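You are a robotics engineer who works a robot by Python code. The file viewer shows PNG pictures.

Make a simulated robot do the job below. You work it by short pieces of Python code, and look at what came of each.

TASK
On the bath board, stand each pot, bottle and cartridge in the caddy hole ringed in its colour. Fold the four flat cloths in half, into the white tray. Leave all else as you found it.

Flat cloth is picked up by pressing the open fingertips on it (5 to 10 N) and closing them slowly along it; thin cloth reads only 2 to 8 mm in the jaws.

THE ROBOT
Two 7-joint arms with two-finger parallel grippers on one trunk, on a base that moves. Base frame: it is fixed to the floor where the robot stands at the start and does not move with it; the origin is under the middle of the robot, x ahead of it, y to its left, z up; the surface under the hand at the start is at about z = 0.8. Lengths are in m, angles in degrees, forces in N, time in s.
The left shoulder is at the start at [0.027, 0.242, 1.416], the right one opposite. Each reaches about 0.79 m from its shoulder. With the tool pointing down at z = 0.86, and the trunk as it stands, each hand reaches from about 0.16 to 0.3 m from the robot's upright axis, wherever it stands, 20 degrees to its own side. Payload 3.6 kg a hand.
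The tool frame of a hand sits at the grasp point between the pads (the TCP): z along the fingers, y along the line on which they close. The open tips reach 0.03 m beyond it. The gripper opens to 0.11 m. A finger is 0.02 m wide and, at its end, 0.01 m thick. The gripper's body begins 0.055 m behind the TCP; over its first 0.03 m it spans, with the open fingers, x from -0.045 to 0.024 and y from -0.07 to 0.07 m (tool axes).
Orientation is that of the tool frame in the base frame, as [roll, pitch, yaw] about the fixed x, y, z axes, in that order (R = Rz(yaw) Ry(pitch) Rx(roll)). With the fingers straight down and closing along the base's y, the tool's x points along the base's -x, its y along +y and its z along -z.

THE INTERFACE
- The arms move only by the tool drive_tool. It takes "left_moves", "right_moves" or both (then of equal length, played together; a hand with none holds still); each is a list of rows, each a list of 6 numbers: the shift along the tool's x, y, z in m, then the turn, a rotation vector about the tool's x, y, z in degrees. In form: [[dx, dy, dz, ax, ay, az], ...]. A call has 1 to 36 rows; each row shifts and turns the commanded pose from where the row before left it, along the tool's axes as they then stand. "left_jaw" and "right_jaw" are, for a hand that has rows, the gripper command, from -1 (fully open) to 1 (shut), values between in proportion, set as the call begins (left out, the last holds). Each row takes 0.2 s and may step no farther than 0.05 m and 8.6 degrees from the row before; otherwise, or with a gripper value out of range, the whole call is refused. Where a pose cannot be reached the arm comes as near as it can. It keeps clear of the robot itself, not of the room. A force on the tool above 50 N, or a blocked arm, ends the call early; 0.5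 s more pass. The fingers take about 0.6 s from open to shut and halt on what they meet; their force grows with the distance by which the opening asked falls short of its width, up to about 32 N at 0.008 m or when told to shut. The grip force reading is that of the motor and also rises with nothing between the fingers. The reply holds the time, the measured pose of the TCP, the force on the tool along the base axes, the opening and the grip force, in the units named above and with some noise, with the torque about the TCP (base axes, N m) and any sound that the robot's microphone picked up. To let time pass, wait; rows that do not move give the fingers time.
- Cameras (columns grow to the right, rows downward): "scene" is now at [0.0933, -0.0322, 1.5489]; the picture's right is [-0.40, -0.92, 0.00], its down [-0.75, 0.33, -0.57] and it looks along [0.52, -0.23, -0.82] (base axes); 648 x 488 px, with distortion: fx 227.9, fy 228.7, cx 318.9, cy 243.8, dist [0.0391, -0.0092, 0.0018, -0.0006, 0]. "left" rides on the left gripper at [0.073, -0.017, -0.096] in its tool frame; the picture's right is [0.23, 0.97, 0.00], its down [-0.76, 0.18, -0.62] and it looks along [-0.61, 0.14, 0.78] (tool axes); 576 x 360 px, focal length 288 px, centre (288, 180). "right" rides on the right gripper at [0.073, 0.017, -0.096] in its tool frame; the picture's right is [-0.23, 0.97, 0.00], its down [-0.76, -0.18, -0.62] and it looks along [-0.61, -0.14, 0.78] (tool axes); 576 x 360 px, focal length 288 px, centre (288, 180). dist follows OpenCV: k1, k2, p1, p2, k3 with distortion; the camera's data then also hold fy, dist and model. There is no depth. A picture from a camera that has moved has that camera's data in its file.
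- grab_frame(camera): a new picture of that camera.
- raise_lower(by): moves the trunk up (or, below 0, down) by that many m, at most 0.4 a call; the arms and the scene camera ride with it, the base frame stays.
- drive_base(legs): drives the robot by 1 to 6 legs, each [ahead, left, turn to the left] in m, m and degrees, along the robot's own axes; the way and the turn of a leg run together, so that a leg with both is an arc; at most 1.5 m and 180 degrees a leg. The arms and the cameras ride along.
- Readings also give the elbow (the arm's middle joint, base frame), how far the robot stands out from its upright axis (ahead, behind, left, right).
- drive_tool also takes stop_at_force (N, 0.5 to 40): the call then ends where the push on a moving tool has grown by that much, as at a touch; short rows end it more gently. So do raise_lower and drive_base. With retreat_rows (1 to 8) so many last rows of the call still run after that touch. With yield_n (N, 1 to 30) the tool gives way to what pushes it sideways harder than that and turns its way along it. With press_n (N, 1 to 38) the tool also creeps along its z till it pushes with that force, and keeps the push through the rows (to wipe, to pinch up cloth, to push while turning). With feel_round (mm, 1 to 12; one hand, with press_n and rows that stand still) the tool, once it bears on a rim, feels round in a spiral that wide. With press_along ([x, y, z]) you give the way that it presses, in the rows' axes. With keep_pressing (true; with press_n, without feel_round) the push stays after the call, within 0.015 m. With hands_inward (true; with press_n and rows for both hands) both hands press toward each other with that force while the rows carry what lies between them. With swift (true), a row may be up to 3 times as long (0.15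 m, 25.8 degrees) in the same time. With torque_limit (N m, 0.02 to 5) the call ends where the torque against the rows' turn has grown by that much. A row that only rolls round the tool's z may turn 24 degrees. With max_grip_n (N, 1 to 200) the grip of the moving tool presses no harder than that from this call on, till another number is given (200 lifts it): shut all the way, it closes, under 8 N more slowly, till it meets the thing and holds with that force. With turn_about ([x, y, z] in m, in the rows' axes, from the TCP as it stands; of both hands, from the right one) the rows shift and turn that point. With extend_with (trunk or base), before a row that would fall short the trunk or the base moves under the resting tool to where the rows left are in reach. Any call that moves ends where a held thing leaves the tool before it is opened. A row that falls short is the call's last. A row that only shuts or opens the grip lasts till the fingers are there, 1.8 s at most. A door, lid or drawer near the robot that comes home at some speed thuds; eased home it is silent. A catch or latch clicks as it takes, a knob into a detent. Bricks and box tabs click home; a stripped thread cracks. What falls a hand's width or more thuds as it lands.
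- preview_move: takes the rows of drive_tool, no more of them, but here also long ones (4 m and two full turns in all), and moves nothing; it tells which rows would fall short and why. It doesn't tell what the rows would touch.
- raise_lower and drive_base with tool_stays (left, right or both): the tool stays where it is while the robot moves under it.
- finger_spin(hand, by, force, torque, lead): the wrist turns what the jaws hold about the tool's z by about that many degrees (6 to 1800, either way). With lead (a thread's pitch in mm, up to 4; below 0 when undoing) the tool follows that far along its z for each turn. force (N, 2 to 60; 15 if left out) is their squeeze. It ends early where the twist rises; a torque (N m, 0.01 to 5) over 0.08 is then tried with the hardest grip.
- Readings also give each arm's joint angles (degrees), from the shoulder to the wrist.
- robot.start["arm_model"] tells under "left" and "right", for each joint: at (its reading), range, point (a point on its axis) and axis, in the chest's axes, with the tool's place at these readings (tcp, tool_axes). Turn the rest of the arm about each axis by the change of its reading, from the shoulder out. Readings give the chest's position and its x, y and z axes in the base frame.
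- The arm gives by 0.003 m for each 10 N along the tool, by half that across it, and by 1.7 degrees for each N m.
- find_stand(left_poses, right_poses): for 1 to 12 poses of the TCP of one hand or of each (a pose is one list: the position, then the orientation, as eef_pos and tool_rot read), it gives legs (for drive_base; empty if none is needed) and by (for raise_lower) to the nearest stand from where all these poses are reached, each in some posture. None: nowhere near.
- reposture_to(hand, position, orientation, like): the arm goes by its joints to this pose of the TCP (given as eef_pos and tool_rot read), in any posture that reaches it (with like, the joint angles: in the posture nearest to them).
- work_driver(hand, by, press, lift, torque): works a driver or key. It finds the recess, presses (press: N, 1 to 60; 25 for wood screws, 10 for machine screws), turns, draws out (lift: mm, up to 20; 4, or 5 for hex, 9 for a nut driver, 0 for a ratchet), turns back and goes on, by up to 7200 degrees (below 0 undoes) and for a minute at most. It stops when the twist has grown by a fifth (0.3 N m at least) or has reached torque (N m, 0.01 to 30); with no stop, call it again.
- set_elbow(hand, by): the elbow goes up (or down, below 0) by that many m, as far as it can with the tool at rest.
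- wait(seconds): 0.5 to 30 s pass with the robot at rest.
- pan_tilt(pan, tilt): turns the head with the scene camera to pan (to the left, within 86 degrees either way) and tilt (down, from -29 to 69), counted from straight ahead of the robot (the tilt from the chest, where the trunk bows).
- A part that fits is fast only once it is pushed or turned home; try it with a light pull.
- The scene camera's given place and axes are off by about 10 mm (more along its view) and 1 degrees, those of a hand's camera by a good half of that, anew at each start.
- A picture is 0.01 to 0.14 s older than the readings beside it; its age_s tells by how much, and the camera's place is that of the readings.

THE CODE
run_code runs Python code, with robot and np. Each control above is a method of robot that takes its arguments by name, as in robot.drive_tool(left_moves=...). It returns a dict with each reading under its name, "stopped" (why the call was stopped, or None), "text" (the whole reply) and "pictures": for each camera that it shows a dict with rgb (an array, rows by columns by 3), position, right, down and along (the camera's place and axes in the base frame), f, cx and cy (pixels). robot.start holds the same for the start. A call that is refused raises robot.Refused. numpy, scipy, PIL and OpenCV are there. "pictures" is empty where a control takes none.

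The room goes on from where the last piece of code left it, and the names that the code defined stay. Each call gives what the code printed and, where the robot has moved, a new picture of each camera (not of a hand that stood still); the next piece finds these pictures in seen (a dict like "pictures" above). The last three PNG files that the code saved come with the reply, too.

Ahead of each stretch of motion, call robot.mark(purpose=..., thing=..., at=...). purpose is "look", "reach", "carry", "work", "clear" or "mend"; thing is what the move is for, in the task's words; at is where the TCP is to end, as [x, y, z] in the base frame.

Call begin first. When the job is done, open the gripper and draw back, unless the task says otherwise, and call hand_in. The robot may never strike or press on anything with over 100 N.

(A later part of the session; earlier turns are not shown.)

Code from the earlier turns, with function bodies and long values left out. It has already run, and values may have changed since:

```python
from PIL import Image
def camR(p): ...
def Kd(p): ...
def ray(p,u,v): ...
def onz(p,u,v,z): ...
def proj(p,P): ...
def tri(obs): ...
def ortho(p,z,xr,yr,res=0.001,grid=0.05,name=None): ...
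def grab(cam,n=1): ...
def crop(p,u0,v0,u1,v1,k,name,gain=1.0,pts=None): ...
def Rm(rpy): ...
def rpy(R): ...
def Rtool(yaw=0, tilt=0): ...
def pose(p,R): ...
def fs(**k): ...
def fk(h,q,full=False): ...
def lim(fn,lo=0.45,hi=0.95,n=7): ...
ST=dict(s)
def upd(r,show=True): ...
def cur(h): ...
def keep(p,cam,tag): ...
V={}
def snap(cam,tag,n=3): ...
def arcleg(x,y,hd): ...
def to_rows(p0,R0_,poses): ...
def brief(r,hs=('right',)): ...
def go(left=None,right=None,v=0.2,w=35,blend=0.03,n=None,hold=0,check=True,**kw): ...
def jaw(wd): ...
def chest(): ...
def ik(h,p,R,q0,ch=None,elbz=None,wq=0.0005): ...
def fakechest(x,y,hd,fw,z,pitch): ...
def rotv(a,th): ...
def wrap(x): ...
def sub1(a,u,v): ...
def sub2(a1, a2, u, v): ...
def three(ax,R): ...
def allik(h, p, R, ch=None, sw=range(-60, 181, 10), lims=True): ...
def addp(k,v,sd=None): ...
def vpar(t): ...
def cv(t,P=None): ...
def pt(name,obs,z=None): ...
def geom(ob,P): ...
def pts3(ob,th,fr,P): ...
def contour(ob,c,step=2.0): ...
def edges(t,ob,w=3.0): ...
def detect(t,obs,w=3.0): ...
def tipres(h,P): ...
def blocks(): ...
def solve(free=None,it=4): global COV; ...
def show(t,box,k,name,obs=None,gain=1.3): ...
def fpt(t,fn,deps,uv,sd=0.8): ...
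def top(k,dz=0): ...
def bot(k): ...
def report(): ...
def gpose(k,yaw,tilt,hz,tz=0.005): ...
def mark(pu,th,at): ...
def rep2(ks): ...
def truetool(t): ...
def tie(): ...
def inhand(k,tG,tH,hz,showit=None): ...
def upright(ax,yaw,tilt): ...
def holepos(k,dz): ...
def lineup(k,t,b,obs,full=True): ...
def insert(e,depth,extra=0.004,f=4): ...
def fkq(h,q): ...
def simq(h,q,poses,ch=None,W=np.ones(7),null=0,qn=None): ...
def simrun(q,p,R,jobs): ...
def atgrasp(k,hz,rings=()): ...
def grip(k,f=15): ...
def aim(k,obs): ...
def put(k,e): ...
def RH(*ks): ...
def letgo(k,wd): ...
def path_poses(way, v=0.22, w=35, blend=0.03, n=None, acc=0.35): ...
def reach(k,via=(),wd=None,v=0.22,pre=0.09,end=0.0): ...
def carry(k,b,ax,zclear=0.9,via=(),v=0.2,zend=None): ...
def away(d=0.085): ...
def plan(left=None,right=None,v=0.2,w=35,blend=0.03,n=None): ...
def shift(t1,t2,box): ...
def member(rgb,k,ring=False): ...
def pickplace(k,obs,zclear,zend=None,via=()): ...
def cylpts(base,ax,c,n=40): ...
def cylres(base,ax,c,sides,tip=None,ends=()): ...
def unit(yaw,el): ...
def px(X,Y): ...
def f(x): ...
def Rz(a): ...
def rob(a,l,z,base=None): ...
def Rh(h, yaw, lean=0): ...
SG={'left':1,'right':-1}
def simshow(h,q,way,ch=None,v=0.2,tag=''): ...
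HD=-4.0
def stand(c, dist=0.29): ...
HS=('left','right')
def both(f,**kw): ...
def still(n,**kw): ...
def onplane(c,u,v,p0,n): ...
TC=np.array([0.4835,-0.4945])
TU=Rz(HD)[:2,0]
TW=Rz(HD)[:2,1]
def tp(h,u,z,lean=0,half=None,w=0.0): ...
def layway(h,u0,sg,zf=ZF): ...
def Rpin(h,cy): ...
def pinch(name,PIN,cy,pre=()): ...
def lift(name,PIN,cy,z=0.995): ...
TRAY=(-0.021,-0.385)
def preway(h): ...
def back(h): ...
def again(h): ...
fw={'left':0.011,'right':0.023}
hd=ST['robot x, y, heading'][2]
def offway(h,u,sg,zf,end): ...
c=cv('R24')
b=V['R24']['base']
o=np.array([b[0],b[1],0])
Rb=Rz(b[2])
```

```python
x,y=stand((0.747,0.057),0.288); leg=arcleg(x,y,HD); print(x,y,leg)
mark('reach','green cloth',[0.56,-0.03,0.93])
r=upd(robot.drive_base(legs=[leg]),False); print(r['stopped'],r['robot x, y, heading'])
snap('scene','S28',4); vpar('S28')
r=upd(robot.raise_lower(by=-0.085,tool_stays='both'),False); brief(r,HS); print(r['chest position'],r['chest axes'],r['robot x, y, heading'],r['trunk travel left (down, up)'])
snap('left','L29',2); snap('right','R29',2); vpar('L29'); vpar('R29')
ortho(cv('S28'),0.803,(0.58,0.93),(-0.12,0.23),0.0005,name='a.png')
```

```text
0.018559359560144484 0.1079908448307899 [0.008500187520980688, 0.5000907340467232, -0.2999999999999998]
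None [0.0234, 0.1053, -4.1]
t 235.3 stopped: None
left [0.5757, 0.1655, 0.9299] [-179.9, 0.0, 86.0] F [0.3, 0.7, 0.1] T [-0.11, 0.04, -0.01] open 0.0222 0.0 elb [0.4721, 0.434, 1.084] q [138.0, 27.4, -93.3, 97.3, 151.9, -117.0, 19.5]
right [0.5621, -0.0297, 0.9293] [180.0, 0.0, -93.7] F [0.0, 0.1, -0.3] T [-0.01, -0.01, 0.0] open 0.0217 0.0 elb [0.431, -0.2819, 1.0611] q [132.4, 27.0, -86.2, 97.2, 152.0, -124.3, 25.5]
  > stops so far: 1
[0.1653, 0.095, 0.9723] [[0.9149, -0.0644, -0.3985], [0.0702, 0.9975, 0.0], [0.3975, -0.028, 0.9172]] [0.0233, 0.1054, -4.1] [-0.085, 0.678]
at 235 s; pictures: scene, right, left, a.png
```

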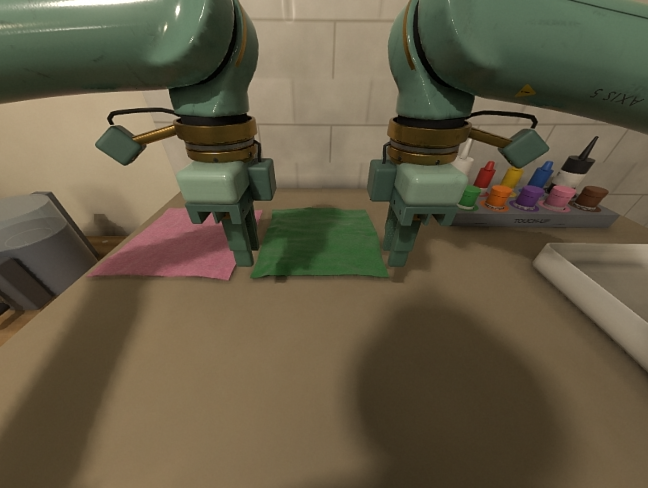

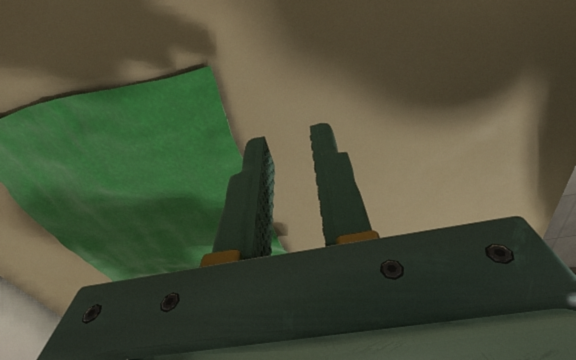

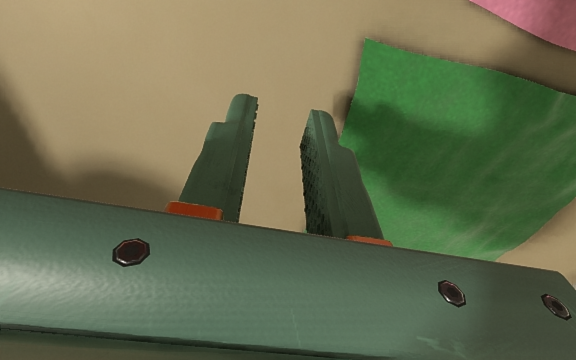

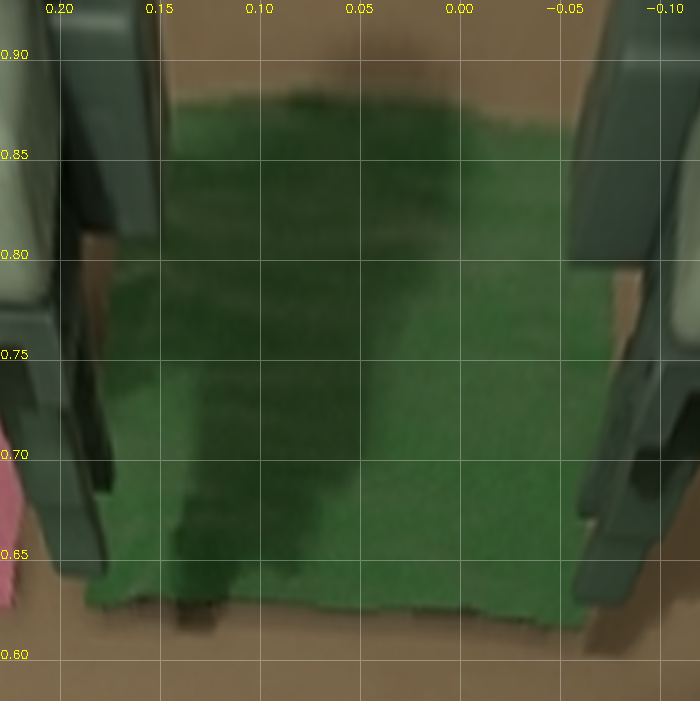

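```python
print(onz(cv('R29'),208,66,0.803),onz(cv('L29'),366,38,0.803))
PIN={'left':np.array([0.7525,0.150]),'right':np.array([0.741,-0.046])}; cy=-3.4
for h in HS: simshow(h,ST[h+'_joint angles'],[cur(h),(np.r_[PIN[h],0.86],Rpin(h,cy)),(np.r_[PIN[h],0.829],Rpin(h,cy)),(np.r_[PIN[h]-[0.012,0],0.90],Rh(h,cy,8)),(np.r_[PIN[h]-[0.03,0],1.0],Rh(h,cy,18))])
def press(name,PIN,cy):
    mark('reach',name,[*PIN['right'],0.833])
    both(lambda h:[(np.r_[PIN[h],0.865],Rpin(h,cy),0.07),(np.r_[PIN[h],0.8345],Rpin(h,cy))],v=0.15,blend=0.012,left_jaw=jaw(0.05),right_jaw=jaw(0.05))
    mark('work',name,[*PIN['right'],0.83])
    r=still(6,press_n=7,keep_pressing=True); return r
r=press('green cloth',PIN,cy)
snap('left','L30',1); snap('right','R30',1); vpar('L30'); vpar('R30')
A=ortho(cv('L30'),0.803,(0.58,0.93),(0.08,0.25),0.0005); B=ortho(cv('R30'),0.803,(0.58,0.93),(-0.13,0.04),0.0005); Image.fromarray(np.hstack([A,B])).save('b.png')
```

```text
[ 0.6158 -0.0591  0.803 ] [0.6275 0.1938 0.803 ]
left  margin 13.0 j 5 q4min 39.0 q2 4.0 27.0 elb low [0.51 0.32 1.  ] end [ 137.   14.  -88.   63.  132. -118.   -1.] [0.49 0.36 1.09]
right  margin 13.0 j 5 q4min 36.0 q2 3.0 26.0 elb low [ 0.48 -0.17  0.99] end [ 131.   15.  -77.   63.  129. -126.    2.] [ 0.45 -0.22  1.06]
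t 237.7 stopped: None
left [0.7519, 0.1502, 0.8342] [179.9, -0.3, 86.5] F [0.2, 0.4, 0.2] T [-0.06, 0.03, 0.0] open 0.0502 0.1 elb [0.5101, 0.3081, 0.997] q [119.2, 4.4, -89.1, 39.4, 131.7, -117.3, -15.0]
right [0.7403, -0.0462, 0.8348] [179.6, 0.0, -93.2] F [0.0, 0.0, -0.4] T [0.02, 0.0, 0.0] open 0.0497 0.0 elb [0.4781, -0.1609, 0.9861] q [116.3, 3.8, -79.7, 37.5, 126.1, -122.6, -14.9]
  > left joints allow a turn about the tool's z of: [160.0, -200.0]
  > right joints allow a turn about the tool's z of: [200.0, -160.0]
  > stops so far: 1
t 239.2 stopped: None
left [0.7521, 0.1502, 0.83] [179.9, -0.3, 86.5] F [0.5, 0.4, 6.8] T [-0.01, 0.08, 0.0] open 0.0501 0.1 elb [0.5099, 0.3069, 0.9941] q [118.7, 4.2, -89.0, 39.0, 131.1, -116.8, -15.4]
right [0.74, -0.0462, 0.8295] [179.8, 0.0, -93.2] F [4.4, -0.5, 8.1] T [-0.05, -0.03, 0.03] open 0.0495 0.0 elb [0.4779, -0.1621, 0.9821] q [115.7, 3.9, -79.7, 37.8, 125.1, -121.7, -15.4]
  > left joints allow a turn about the tool's z of: [160.0, -200.0]
  > right joints allow a turn about the tool's z of: [200.0, -160.0]
  > stops so far: 1
at 239 s; pictures: scene, right, left, b.png
```

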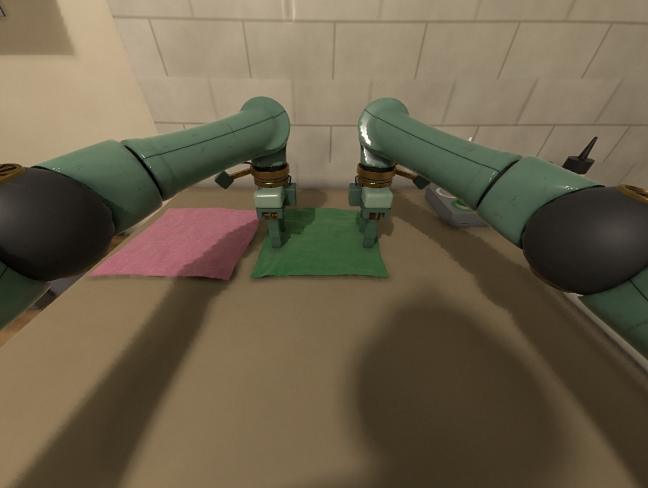

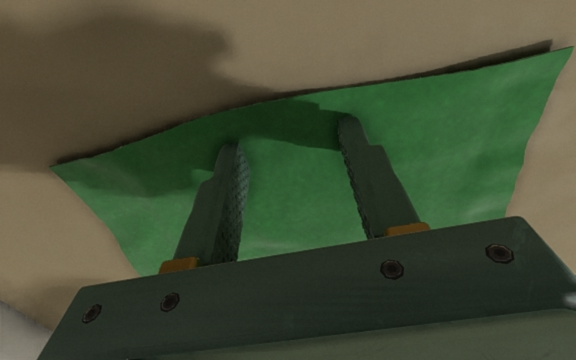

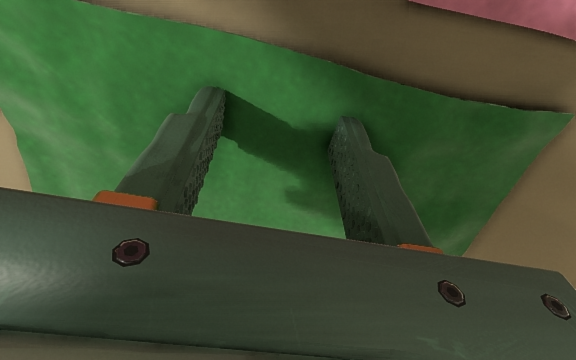

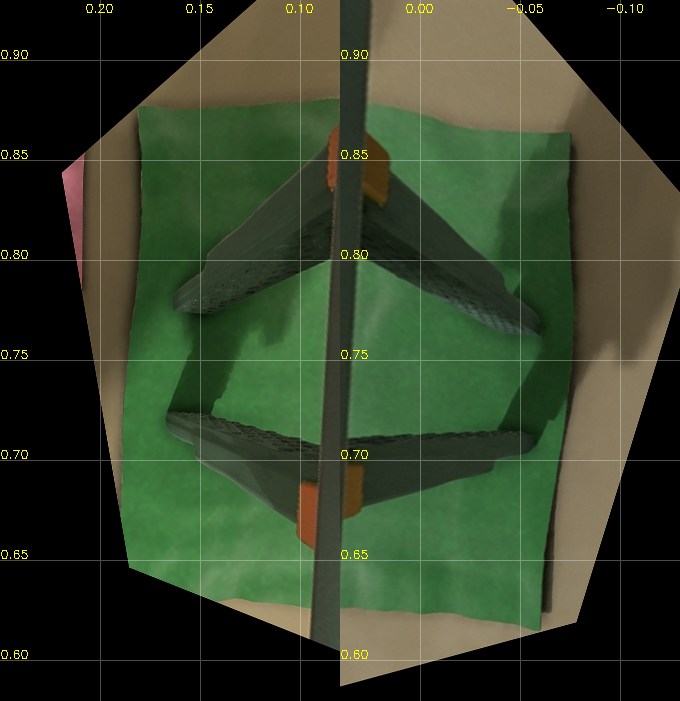

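```python
r=still(5,press_n=7,left_jaw=1,right_jaw=1,max_grip_n=40)
snap('left','L31',1); snap('right','R31',1); vpar('L31'); vpar('R31')
A=ortho(cv('L31'),0.803,(0.58,0.93),(0.08,0.25),0.0005); B=ortho(cv('R31'),0.803,(0.58,0.93),(-0.13,0.04),0.0005); Image.fromarray(np.hstack([A,B])).save('b.png')
```

```text
t 245.1 stopped: None
left [0.7509, 0.1496, 0.8302] [179.7, 0.2, 86.7] F [0.3, -1.2, 7.0] T [-0.05, 0.06, 0.04] open 0.0043 6.1 elb [0.5099, 0.3098, 0.9939] q [118.6, 4.8, -88.8, 40.2, 130.9, -116.4, -14.9]
right [0.7394, -0.0452, 0.8296] [179.8, 0.2, -93.1] F [0.5, 1.3, 6.4] T [0.03, 0.02, 0.02] open 0.0036 6.0 elb [0.478, -0.1629, 0.9819] q [115.5, 4.0, -79.4, 38.1, 125.1, -121.8, -15.1]
  > left joints allow a turn about the tool's z of: [160.0, -200.0]
  > right joints allow a turn about the tool's z of: [200.0, -160.0]
  > stops so far: 1
at 245 s; pictures: scene, right, left, b.png
```

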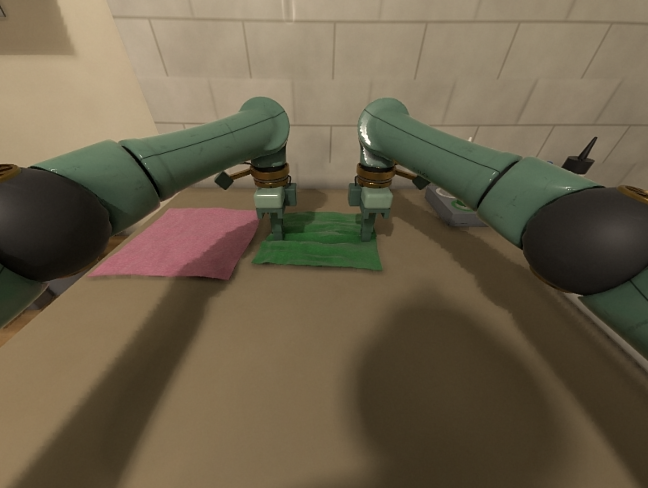

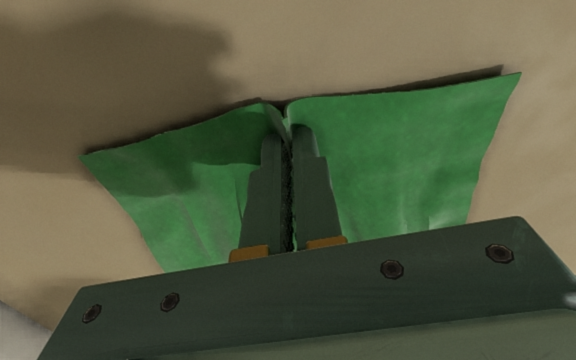

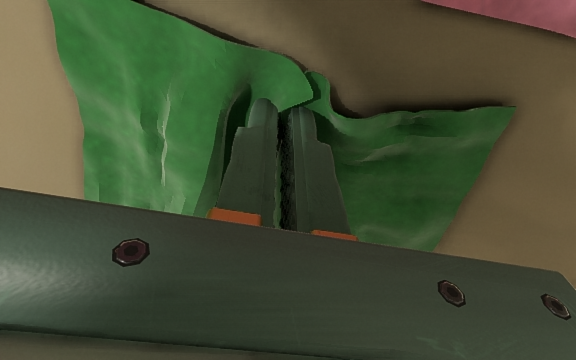

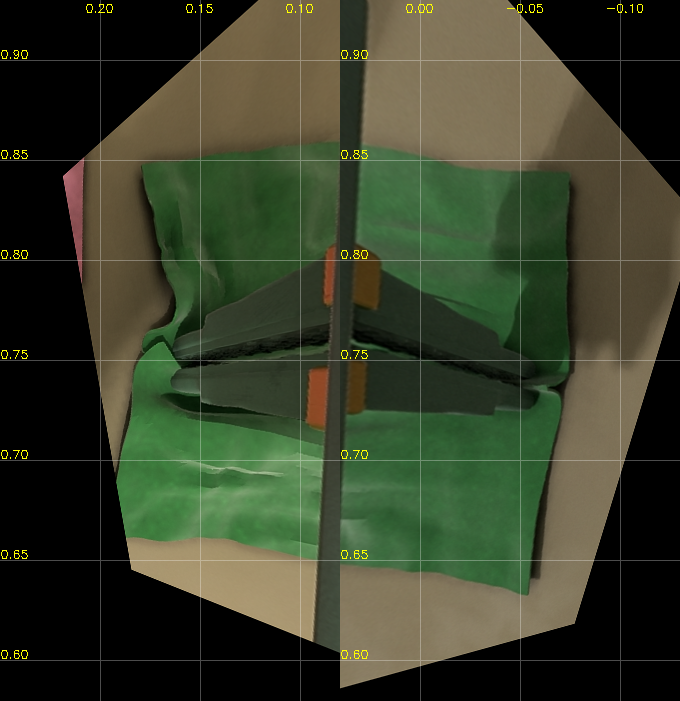

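```python
def tipp(h,xy,z,cy,lean):
    R=Rh(h,cy,lean); return np.r_[xy,z]-0.03*R[:,2],R
def liftfar(name,PIN,cy):
    d=Rz(cy)[:2,0]; f=lambda h:[tipp(h,PIN[h],0.835,cy,2)+(0.05,),tipp(h,PIN[h]-0.004*d,0.89,cy,11),tipp(h,PIN[h]-0.025*d,0.935,cy,15),tipp(h,PIN[h]-0.08*d,0.975,cy,12)]
    mark('carry',name,f('right')[-1][0]); return both(f,v=0.09,blend=0.015)
r=liftfar('green cloth',PIN,cy)
snap('left','L32',1); snap('right','R32',1); snap('scene','S32',3); vpar('S32')
crop(V['S32'],220,110,420,270,5,'a.png',1.6)
crop(V['L32'],180,0,400,160,4,'b.png',1.5); crop(V['R32'],180,0,400,160,4,'c.png',1.8)
```

```text
t 248.2 stopped: None
left [0.6679, 0.1543, 1.0008] [168.1, -0.2, 86.3] F [0.5, -2.0, -0.1] T [-0.2, 0.1, -0.04] open 0.0022 31.9 elb [0.4771, 0.3881, 1.1] q [139.5, 18.6, -88.7, 74.0, 144.2, -123.4, 9.6]
right [0.6567, -0.04, 0.9996] [-168.1, -0.2, -93.9] F [0.4, 2.9, -0.4] T [0.06, 0.04, 0.03] open 0.003 3.9 elb [0.44, -0.2421, 1.082] q [135.4, 19.1, -82.3, 74.0, 143.0, -129.7, 12.9]
  > left joints allow a turn about the tool's z of: [210.0, -190.0]
  > right joints allow a turn about the tool's z of: [190.0, -210.0]
  > stops so far: 1
at 249 s; pictures: scene, right, left, a.png, b.png, c.png
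```

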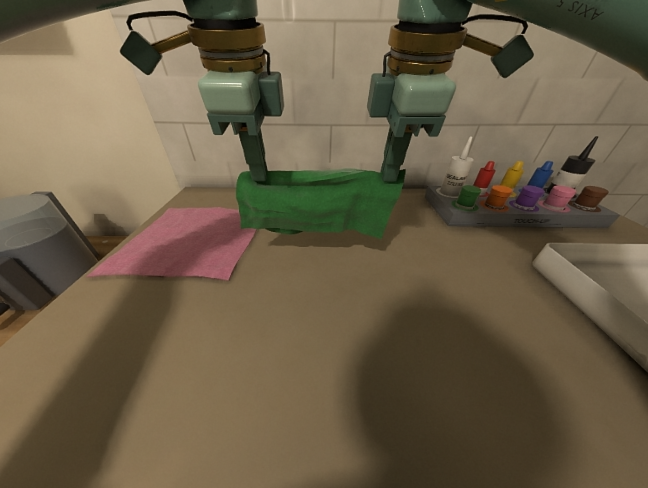

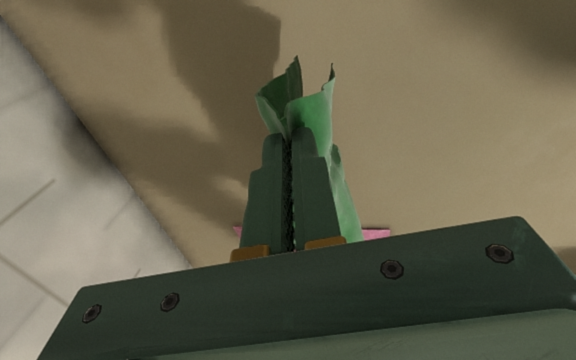

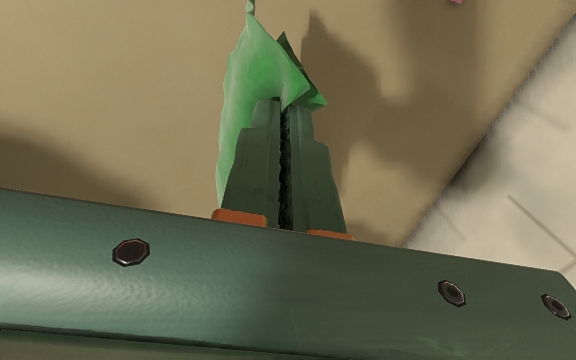

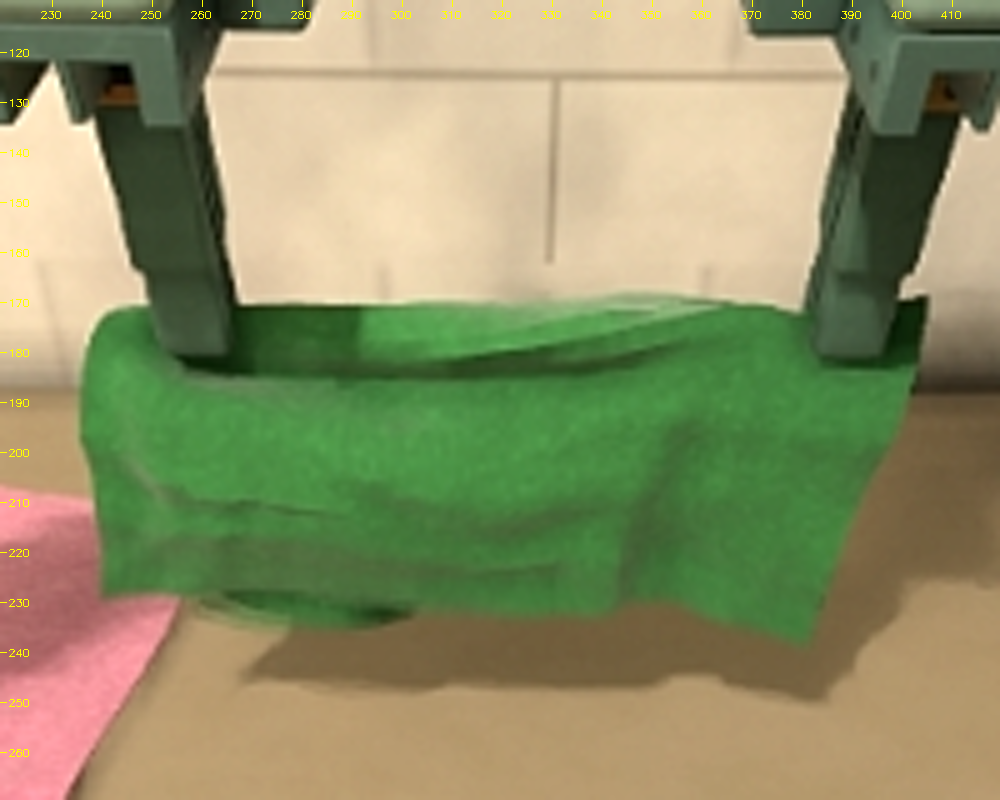

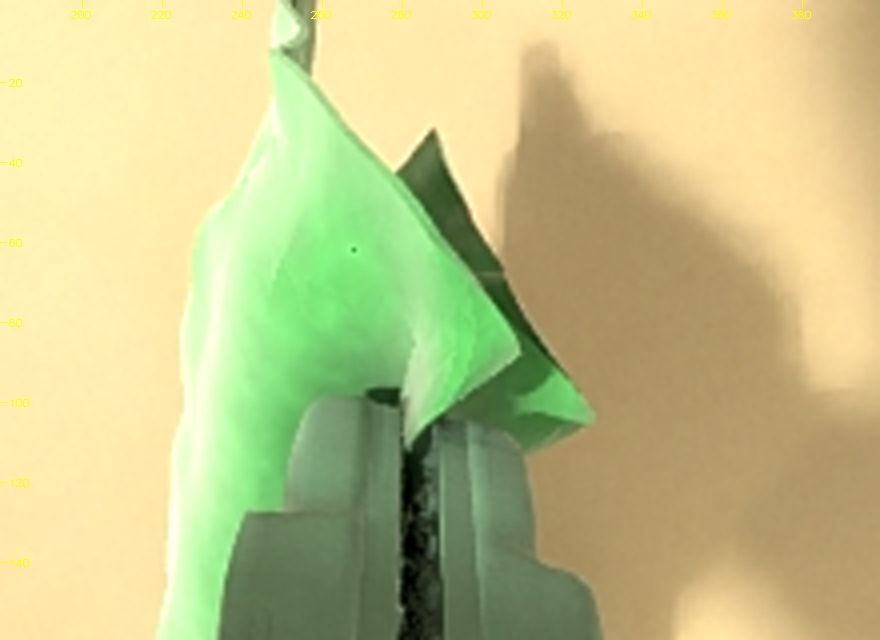

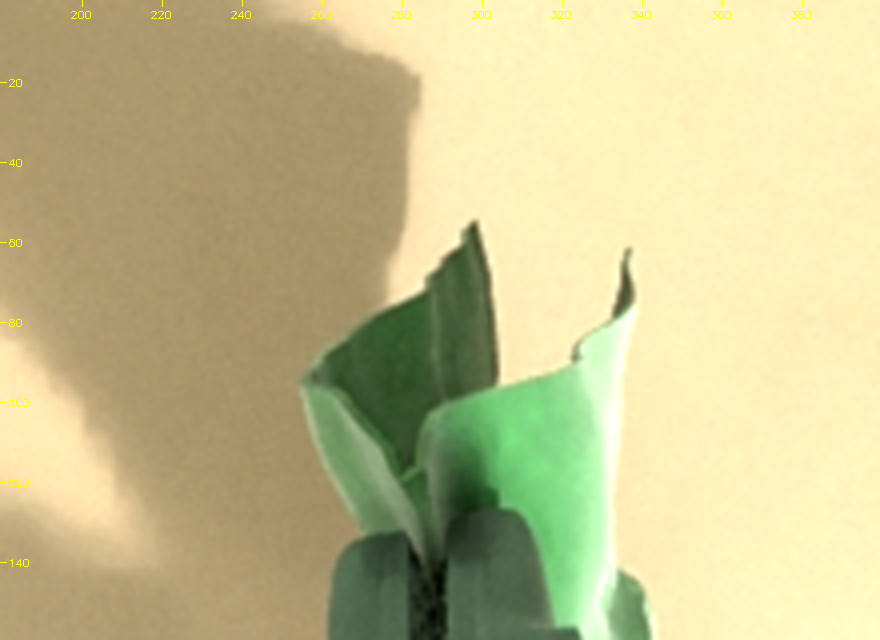

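```python
n=Rz(cy)@[1,0,0]; p0=cur('left')[0]+cur('left')[1][:,2]*0.03
for uv,dx in(((240,229),-0.015),((300,230),-0.015),((381.5,239),-0.015),((288,235),0.005)): print(onplane(cv('S32'),*uv,p0+dx*n,n),p0[2])
leg=arcleg(*TRAY,HD); print(leg)
mark('carry','green cloth',[0.61,-0.53,1.0])
r=upd(robot.drive_base(legs=[leg]),False); brief(r,HS); print(r['robot x, y, heading'])
snap('scene','S33',3); vpar('S33'); crop(V['S33'],200,110,480,330,4,'a.png',1.5)
HALF=np.linalg.norm(cur('left')[0]-cur('right')[0])/2-0.0005; print(HALF)
LAY=[(0.0,0.108,10),(0.016,0.094,11),(0.04,0.075,14),(0.064,0.053,19),(0.088,0.032,24),(0.103,0.019,27)]
u0=0.137; zf=0.805
def preway(h): return [tp(h,u0-0.008,0.972,12),tp(h,u0,0.94,10)+(0.05,0.06)]
for h in HS: simshow(h,ST[h+'_joint angles'],[cur(h)]+preway(h)+layway(h,u0,-1,zf),v=0.1)
```

```text
[0.6615 0.1954 0.8843] 0.9714449092892944
[0.6555 0.0945 0.8829] 0.9714449092892944
[ 0.6471 -0.0472  0.8649] 0.9714449092892944
[0.6769 0.1177 0.8583] 0.9714449092892944
[-0.009660714185008802, -0.49221152173165683, 0.09999999999999964]
t 252.1 stopped: None
left [0.6246, -0.329, 1.001] [168.1, -0.2, 86.6] F [0.0, -2.4, 0.0] T [-0.21, 0.04, -0.04] open 0.0022 32.1 elb [0.433, -0.096, 1.0998] q [139.5, 18.7, -88.7, 74.0, 144.2, -123.5, 9.6]
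right [0.6137, -0.5235, 1.0] [-168.1, -0.1, -93.6] F [0.1, 3.0, -0.6] T [0.09, -0.01, 0.03] open 0.003 3.9 elb [0.399, -0.726, 1.083] q [135.5, 19.1, -82.3, 74.1, 143.1, -129.7, 13.0]
  > stops so far: 1
[-0.02, -0.3802, -3.7]
0.09690387569291067
left  margin 20.0 j 5 q4min 66.0 q2 7.0 17.0 elb low [ 0.45 -0.11  1.06] end [ 132.   17.  -97.  117.  110. -103.   43.] [ 0.45 -0.11  1.06]
right  margin 11.0 j 4 q4min 76.0 q2 21.0 49.0 elb low [ 0.34 -0.86  0.98] end [ 117.   49.  -81.  133.  110. -115.   30.] [ 0.34 -0.86  0.98]
at 253 s; pictures: scene, right, left, a.png
```

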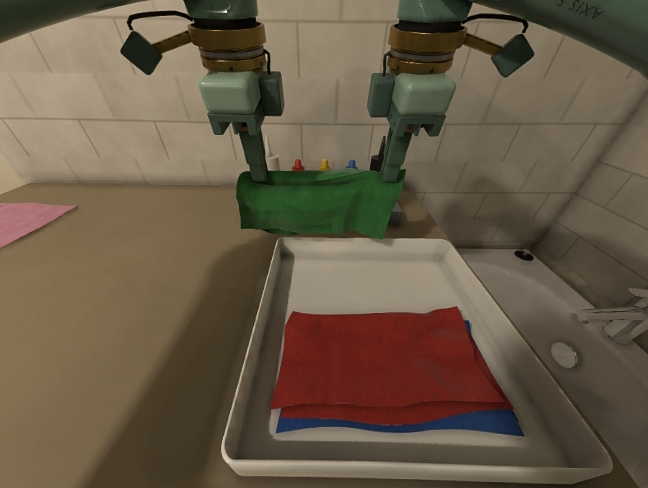

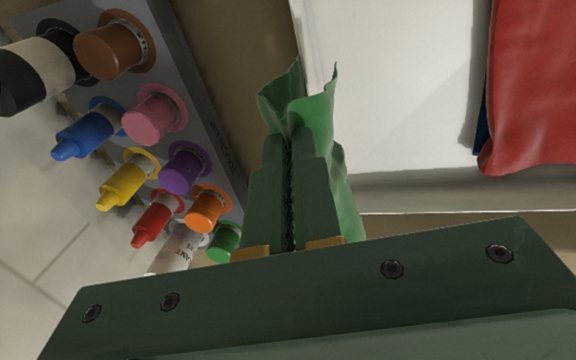

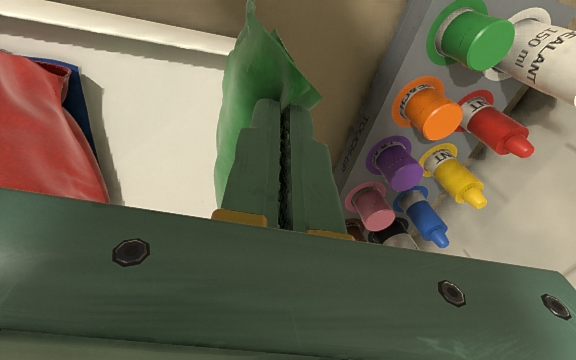

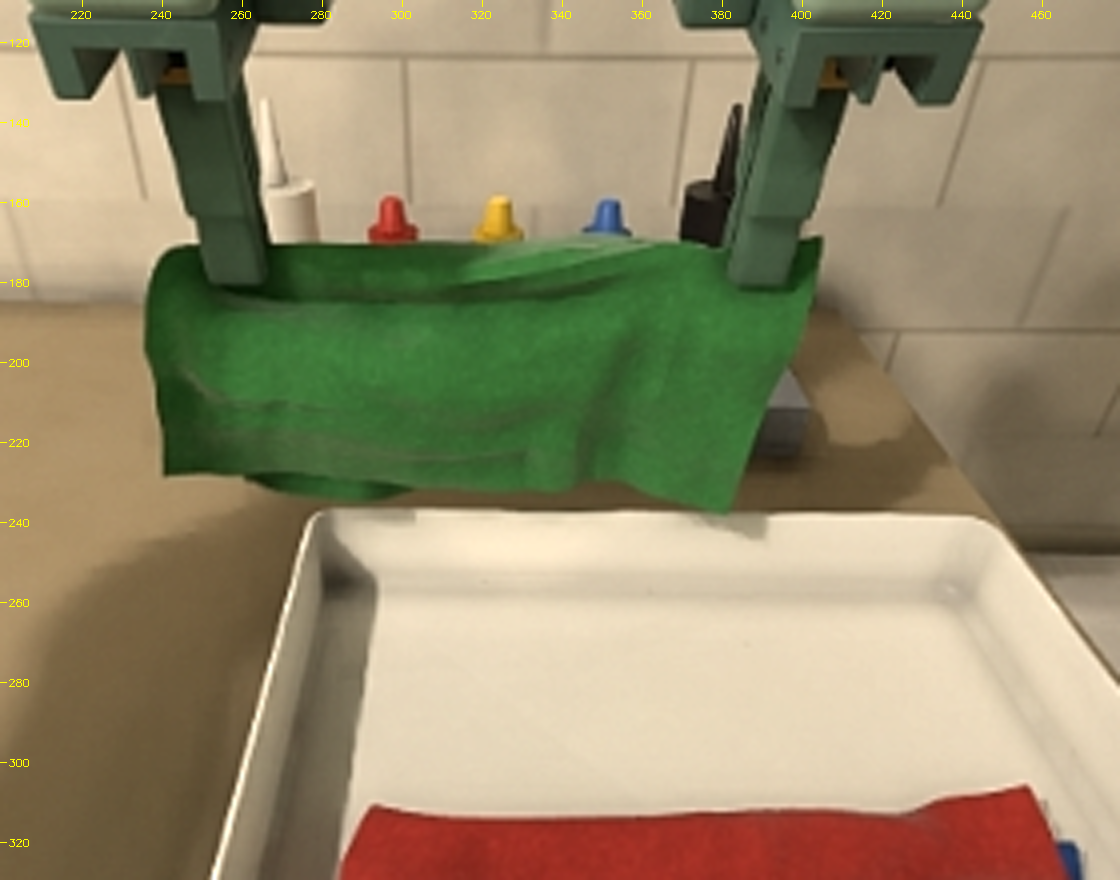

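```python
LAY=[(0.0,0.112,10),(0.018,0.098,11),(0.045,0.078,14),(0.07,0.056,19),(0.094,0.035,24),(0.112,0.022,27)]
u0=0.14
mark('carry','green cloth',tp('right',u0-0.112,zf+0.022,27)[0])
r=both(lambda h:preway(h)+layway(h,u0,-1,zf),v=0.1,w=25,blend=0.012)
snap('left','L34',1); snap('right','R34',1); snap('scene','S34',3); vpar('S34'); vpar('L34'); vpar('R34')
ortho(cv('S34'),0.812,(0.28,0.68),(-0.7,-0.28),0.0005,name='a.png')
```

```text
t 257.8 stopped: None
left [0.5049, -0.3988, 0.8538] [153.3, 0.0, 86.0] F [0.3, -1.7, 0.3] T [-0.14, 0.09, -0.07] open 0.0022 31.9 elb [0.4502, -0.1083, 1.0621] q [132.5, 16.8, -96.7, 117.3, 111.5, -103.1, 43.3]
right [0.4907, -0.5914, 0.8541] [-153.0, 0.2, -93.9] F [0.2, 2.1, -0.4] T [0.07, -0.03, 0.04] open 0.0029 4.2 elb [0.3342, -0.864, 0.9861] q [117.8, 49.1, -81.5, 133.8, 111.3, -114.8, 31.2]
  > left joints allow a turn about the tool's z of: [240.0, -150.0]
  > right joints allow a turn about the tool's z of: [140.0, -230.0]
  > stops so far: 1
at 258 s; pictures: scene, right, left, a.png
```

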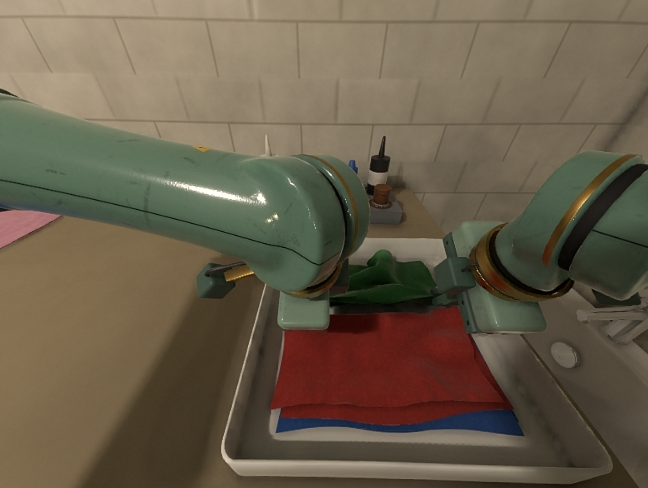

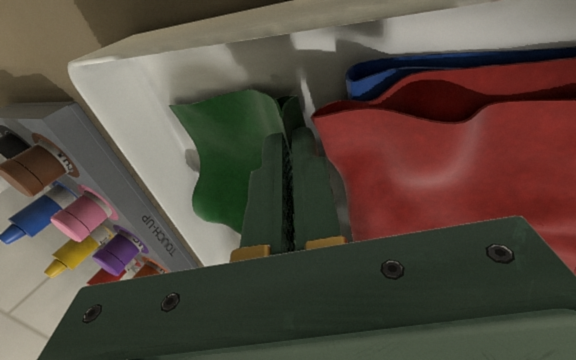

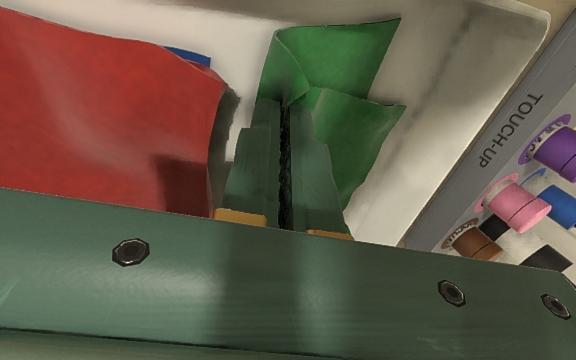

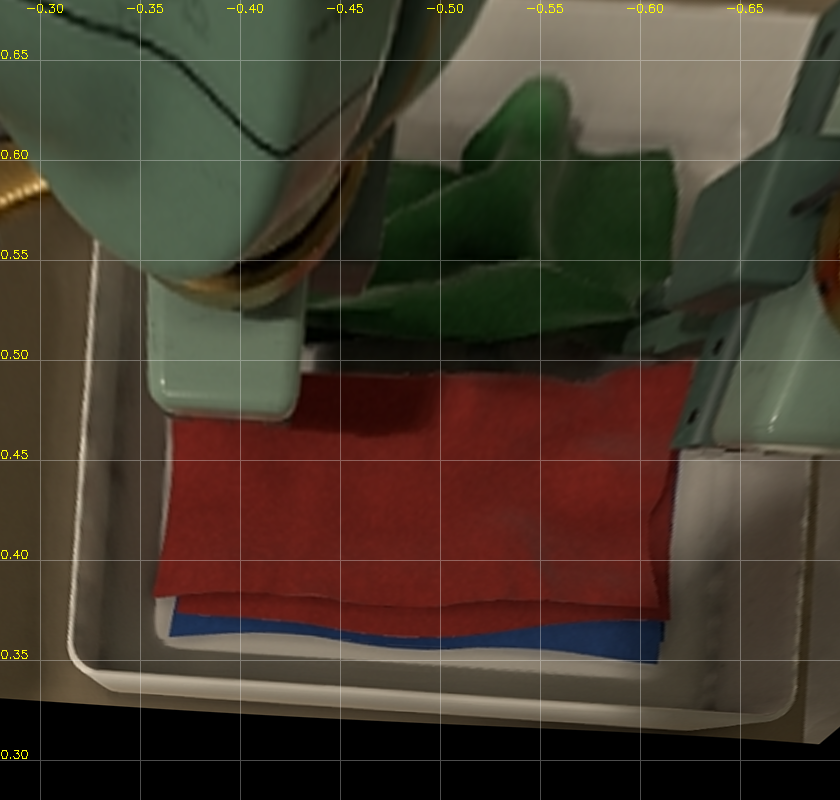

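```python
A=ortho(cv('L34'),0.81,(0.46,0.68),(-0.52,-0.30),0.0004); B=ortho(cv('R34'),0.81,(0.46,0.68),(-0.69,-0.47),0.0004); Image.fromarray(np.hstack([A,B])).save('a.png')
crop(V['L34'],230,0,450,230,4,'b.png',1.7); crop(V['S34'],320,235,470,320,7,'c.png',2.2)
```

```text
at 258 s; pictures: a.png, b.png, c.png
```

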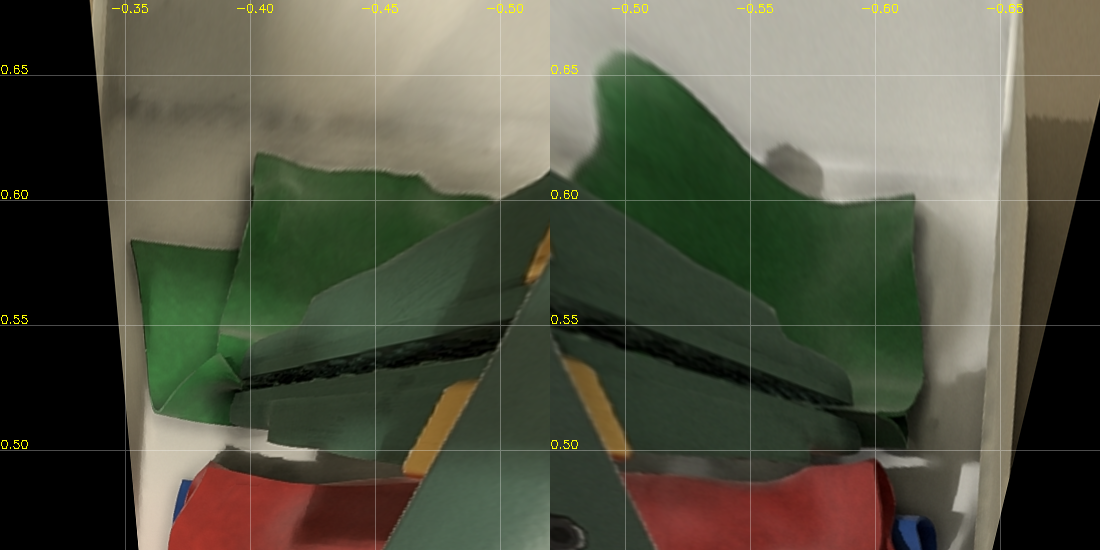

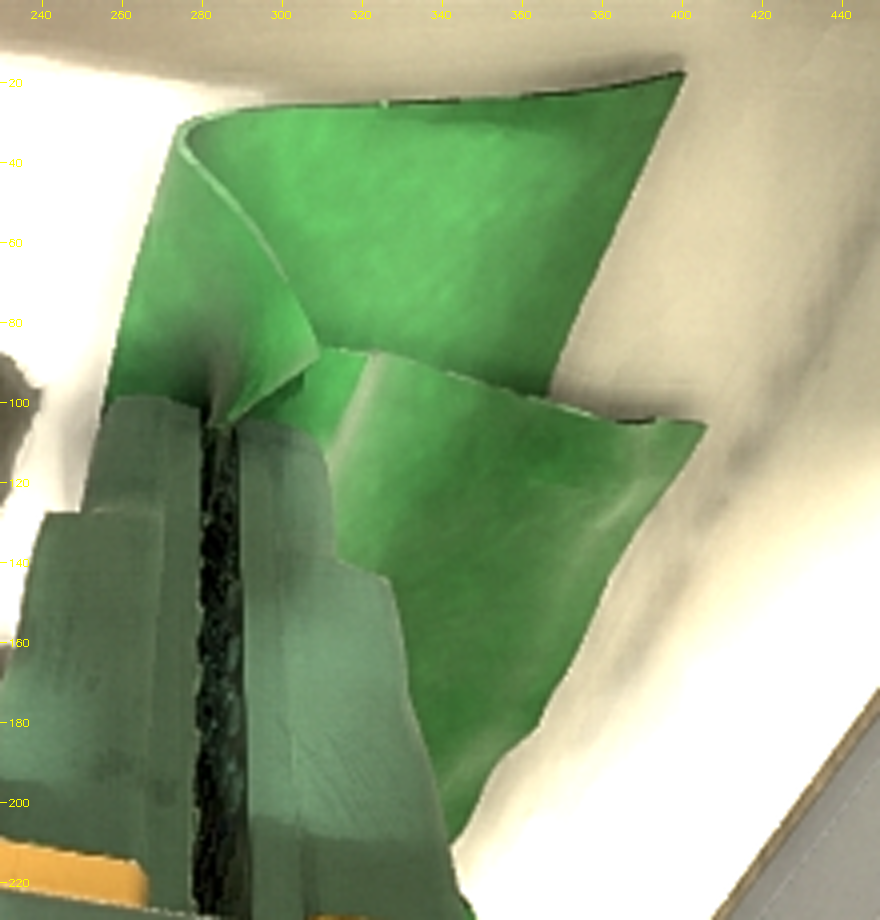

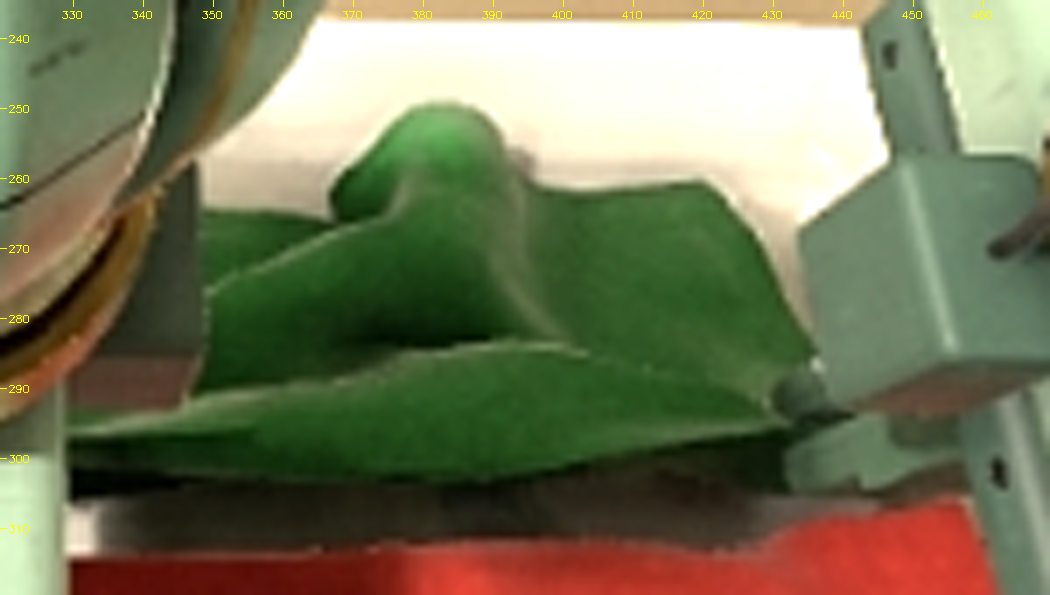

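```python
dr={'left':0.021,'right':0.009}
mark('mend','green cloth',cur('right')[0]-np.r_[TU*dr['right'],-0.003])
r=both(lambda h:[(cur(h)[0]-np.r_[TU*dr[h],-0.003]-np.r_[TW*SG[h]*0.0003,0],cur(h)[1])],v=0.03)
snap('left','L35',1); snap('right','R35',1); vpar('L35'); vpar('R35')
A=ortho(cv('L35'),0.81,(0.46,0.68),(-0.52,-0.30),0.0004); B=ortho(cv('R35'),0.81,(0.46,0.68),(-0.69,-0.47),0.0004); Image.fromarray(np.hstack([A,B])).save('a.png')
```

```text
t 259.0 stopped: None
left [0.4834, -0.3982, 0.8564] [153.2, 0.0, 85.9] F [0.4, -2.1, 0.1] T [-0.13, 0.05, -0.07] open 0.0022 32.3 elb [0.4471, -0.1109, 1.073] q [134.6, 16.2, -97.0, 120.9, 113.1, -103.0, 47.4]
right [0.4821, -0.5908, 0.8572] [-153.1, 0.2, -93.9] F [0.0, 2.6, -0.4] T [0.04, -0.02, 0.03] open 0.003 4.7 elb [0.3328, -0.8649, 0.99] q [118.9, 49.4, -81.7, 135.4, 112.7, -115.2, 32.9]
  > left joints allow a turn about the tool's z of: [250.0, -140.0]
  > right joints allow a turn about the tool's z of: [140.0, -230.0]
  > stops so far: 1
at 259 s; pictures: scene, right, left, a.png
```

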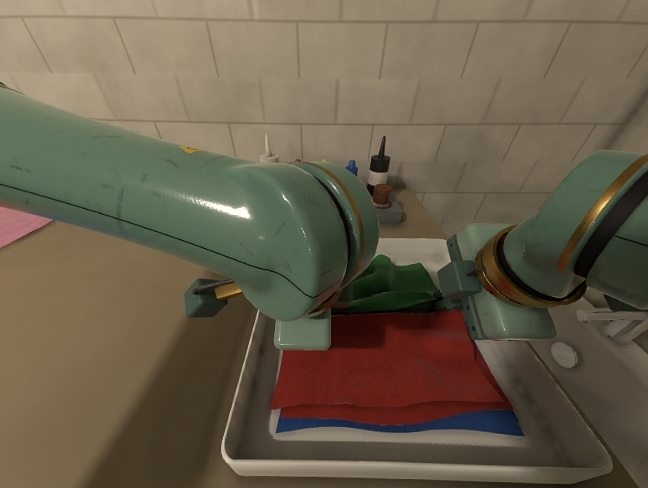

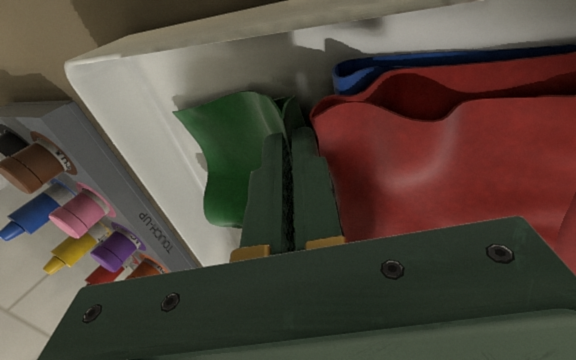

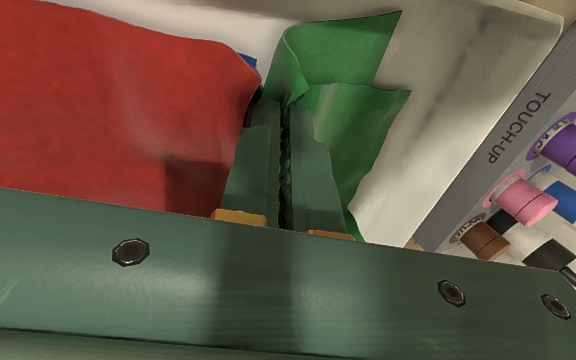

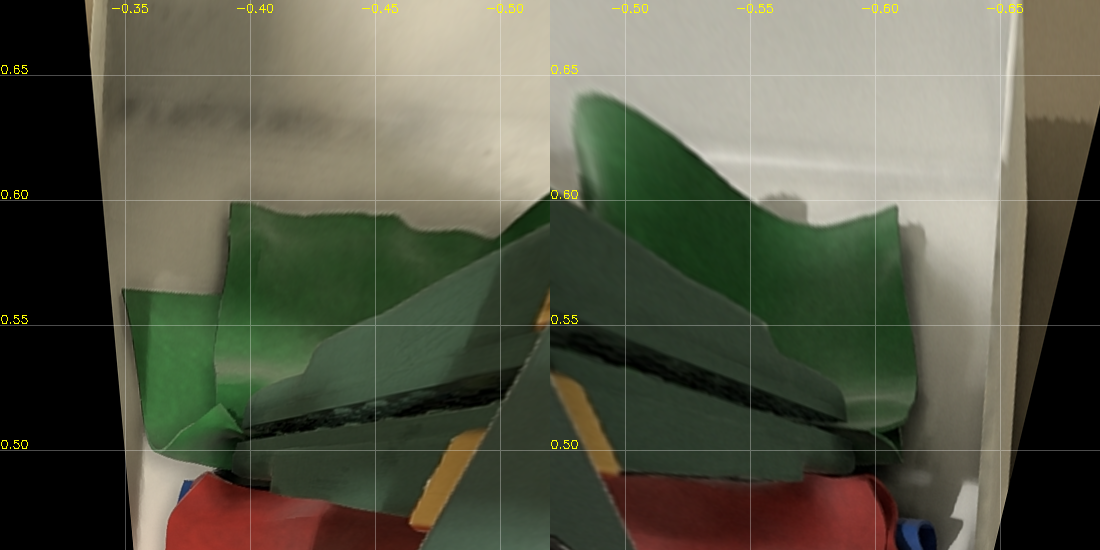

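```python
mark('mend','green cloth',tp('right',0.04,0.9,5)[0])
r=still(1,left_jaw=jaw(0.024),right_jaw=jaw(0.024),max_grip_n=200)
uu={h:(cur(h)[0][:2]+cur(h)[1][:2,2]*0.03-TC)@TU for h in HS}; print(uu)
r=both(lambda h:[tp(h,uu[h]-0.012,0.856,24)+(0.06,),tp(h,0.04,0.9,5,half=0.11)],v=0.1,blend=0.015)
snap('left','L36',2); snap('right','R36',2); snap('scene','S36',4); vpar('S36'); vpar('L36'); vpar('R36')
A=ortho(cv('L36'),0.81,(0.44,0.68),(-0.54,-0.30),0.0004); B=ortho(cv('R36'),0.81,(0.44,0.68),(-0.69,-0.45),0.0004); Image.fromarray(np.hstack([A,B])).save('a.png')
crop(V['S36'],270,225,480,335,6,'b.png',1.8)
```

```text
t 260.0 stopped: None
left [0.484, -0.3975, 0.8566] [153.0, 0.0, 85.9] F [0.2, 0.5, 0.1] T [-0.07, 0.02, -0.04] open 0.0242 0.1 elb [0.447, -0.11, 1.0729] q [134.7, 16.3, -97.0, 121.1, 112.9, -103.0, 47.4]
right [0.4817, -0.5918, 0.8574] [-153.1, 0.2, -93.9] F [0.2, 0.2, -0.4] T [-0.04, -0.04, -0.04] open 0.0241 0.1 elb [0.332, -0.866, 0.9911] q [119.0, 49.7, -81.7, 135.5, 112.8, -115.2, 32.7]
  > left joints allow a turn about the tool's z of: [250.0, -140.0]
  > right joints allow a turn about the tool's z of: [140.0, -230.0]
  > stops so far: 1
{'left': np.float64(0.00735209832012923), 'right': np.float64(0.01856454721744671)}
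t 261.9 stopped: None
left [0.5277, -0.3876, 0.9299] [175.0, 0.2, 85.8] F [0.1, 0.5, -0.1] T [-0.07, 0.02, -0.02] open 0.0242 0.0 elb [0.439, -0.1069, 1.0901] q [137.7, 16.8, -91.9, 93.8, 145.6, -112.7, 23.6]
right [0.514, -0.6055, 0.9296] [-175.1, -0.5, -94.0] F [-0.1, 0.0, -0.6] T [0.0, -0.02, 0.0] open 0.0241 0.0 elb [0.3452, -0.839, 1.0471] q [132.2, 42.9, -85.0, 106.9, 148.5, -126.2, 20.6]
  > left joints allow a turn about the tool's z of: [230.0, -180.0]
  > right joints allow a turn about the tool's z of: [180.0, -220.0]
  > stops so far: 1
at 262 s; pictures: scene, right, left, a.png, b.png
```

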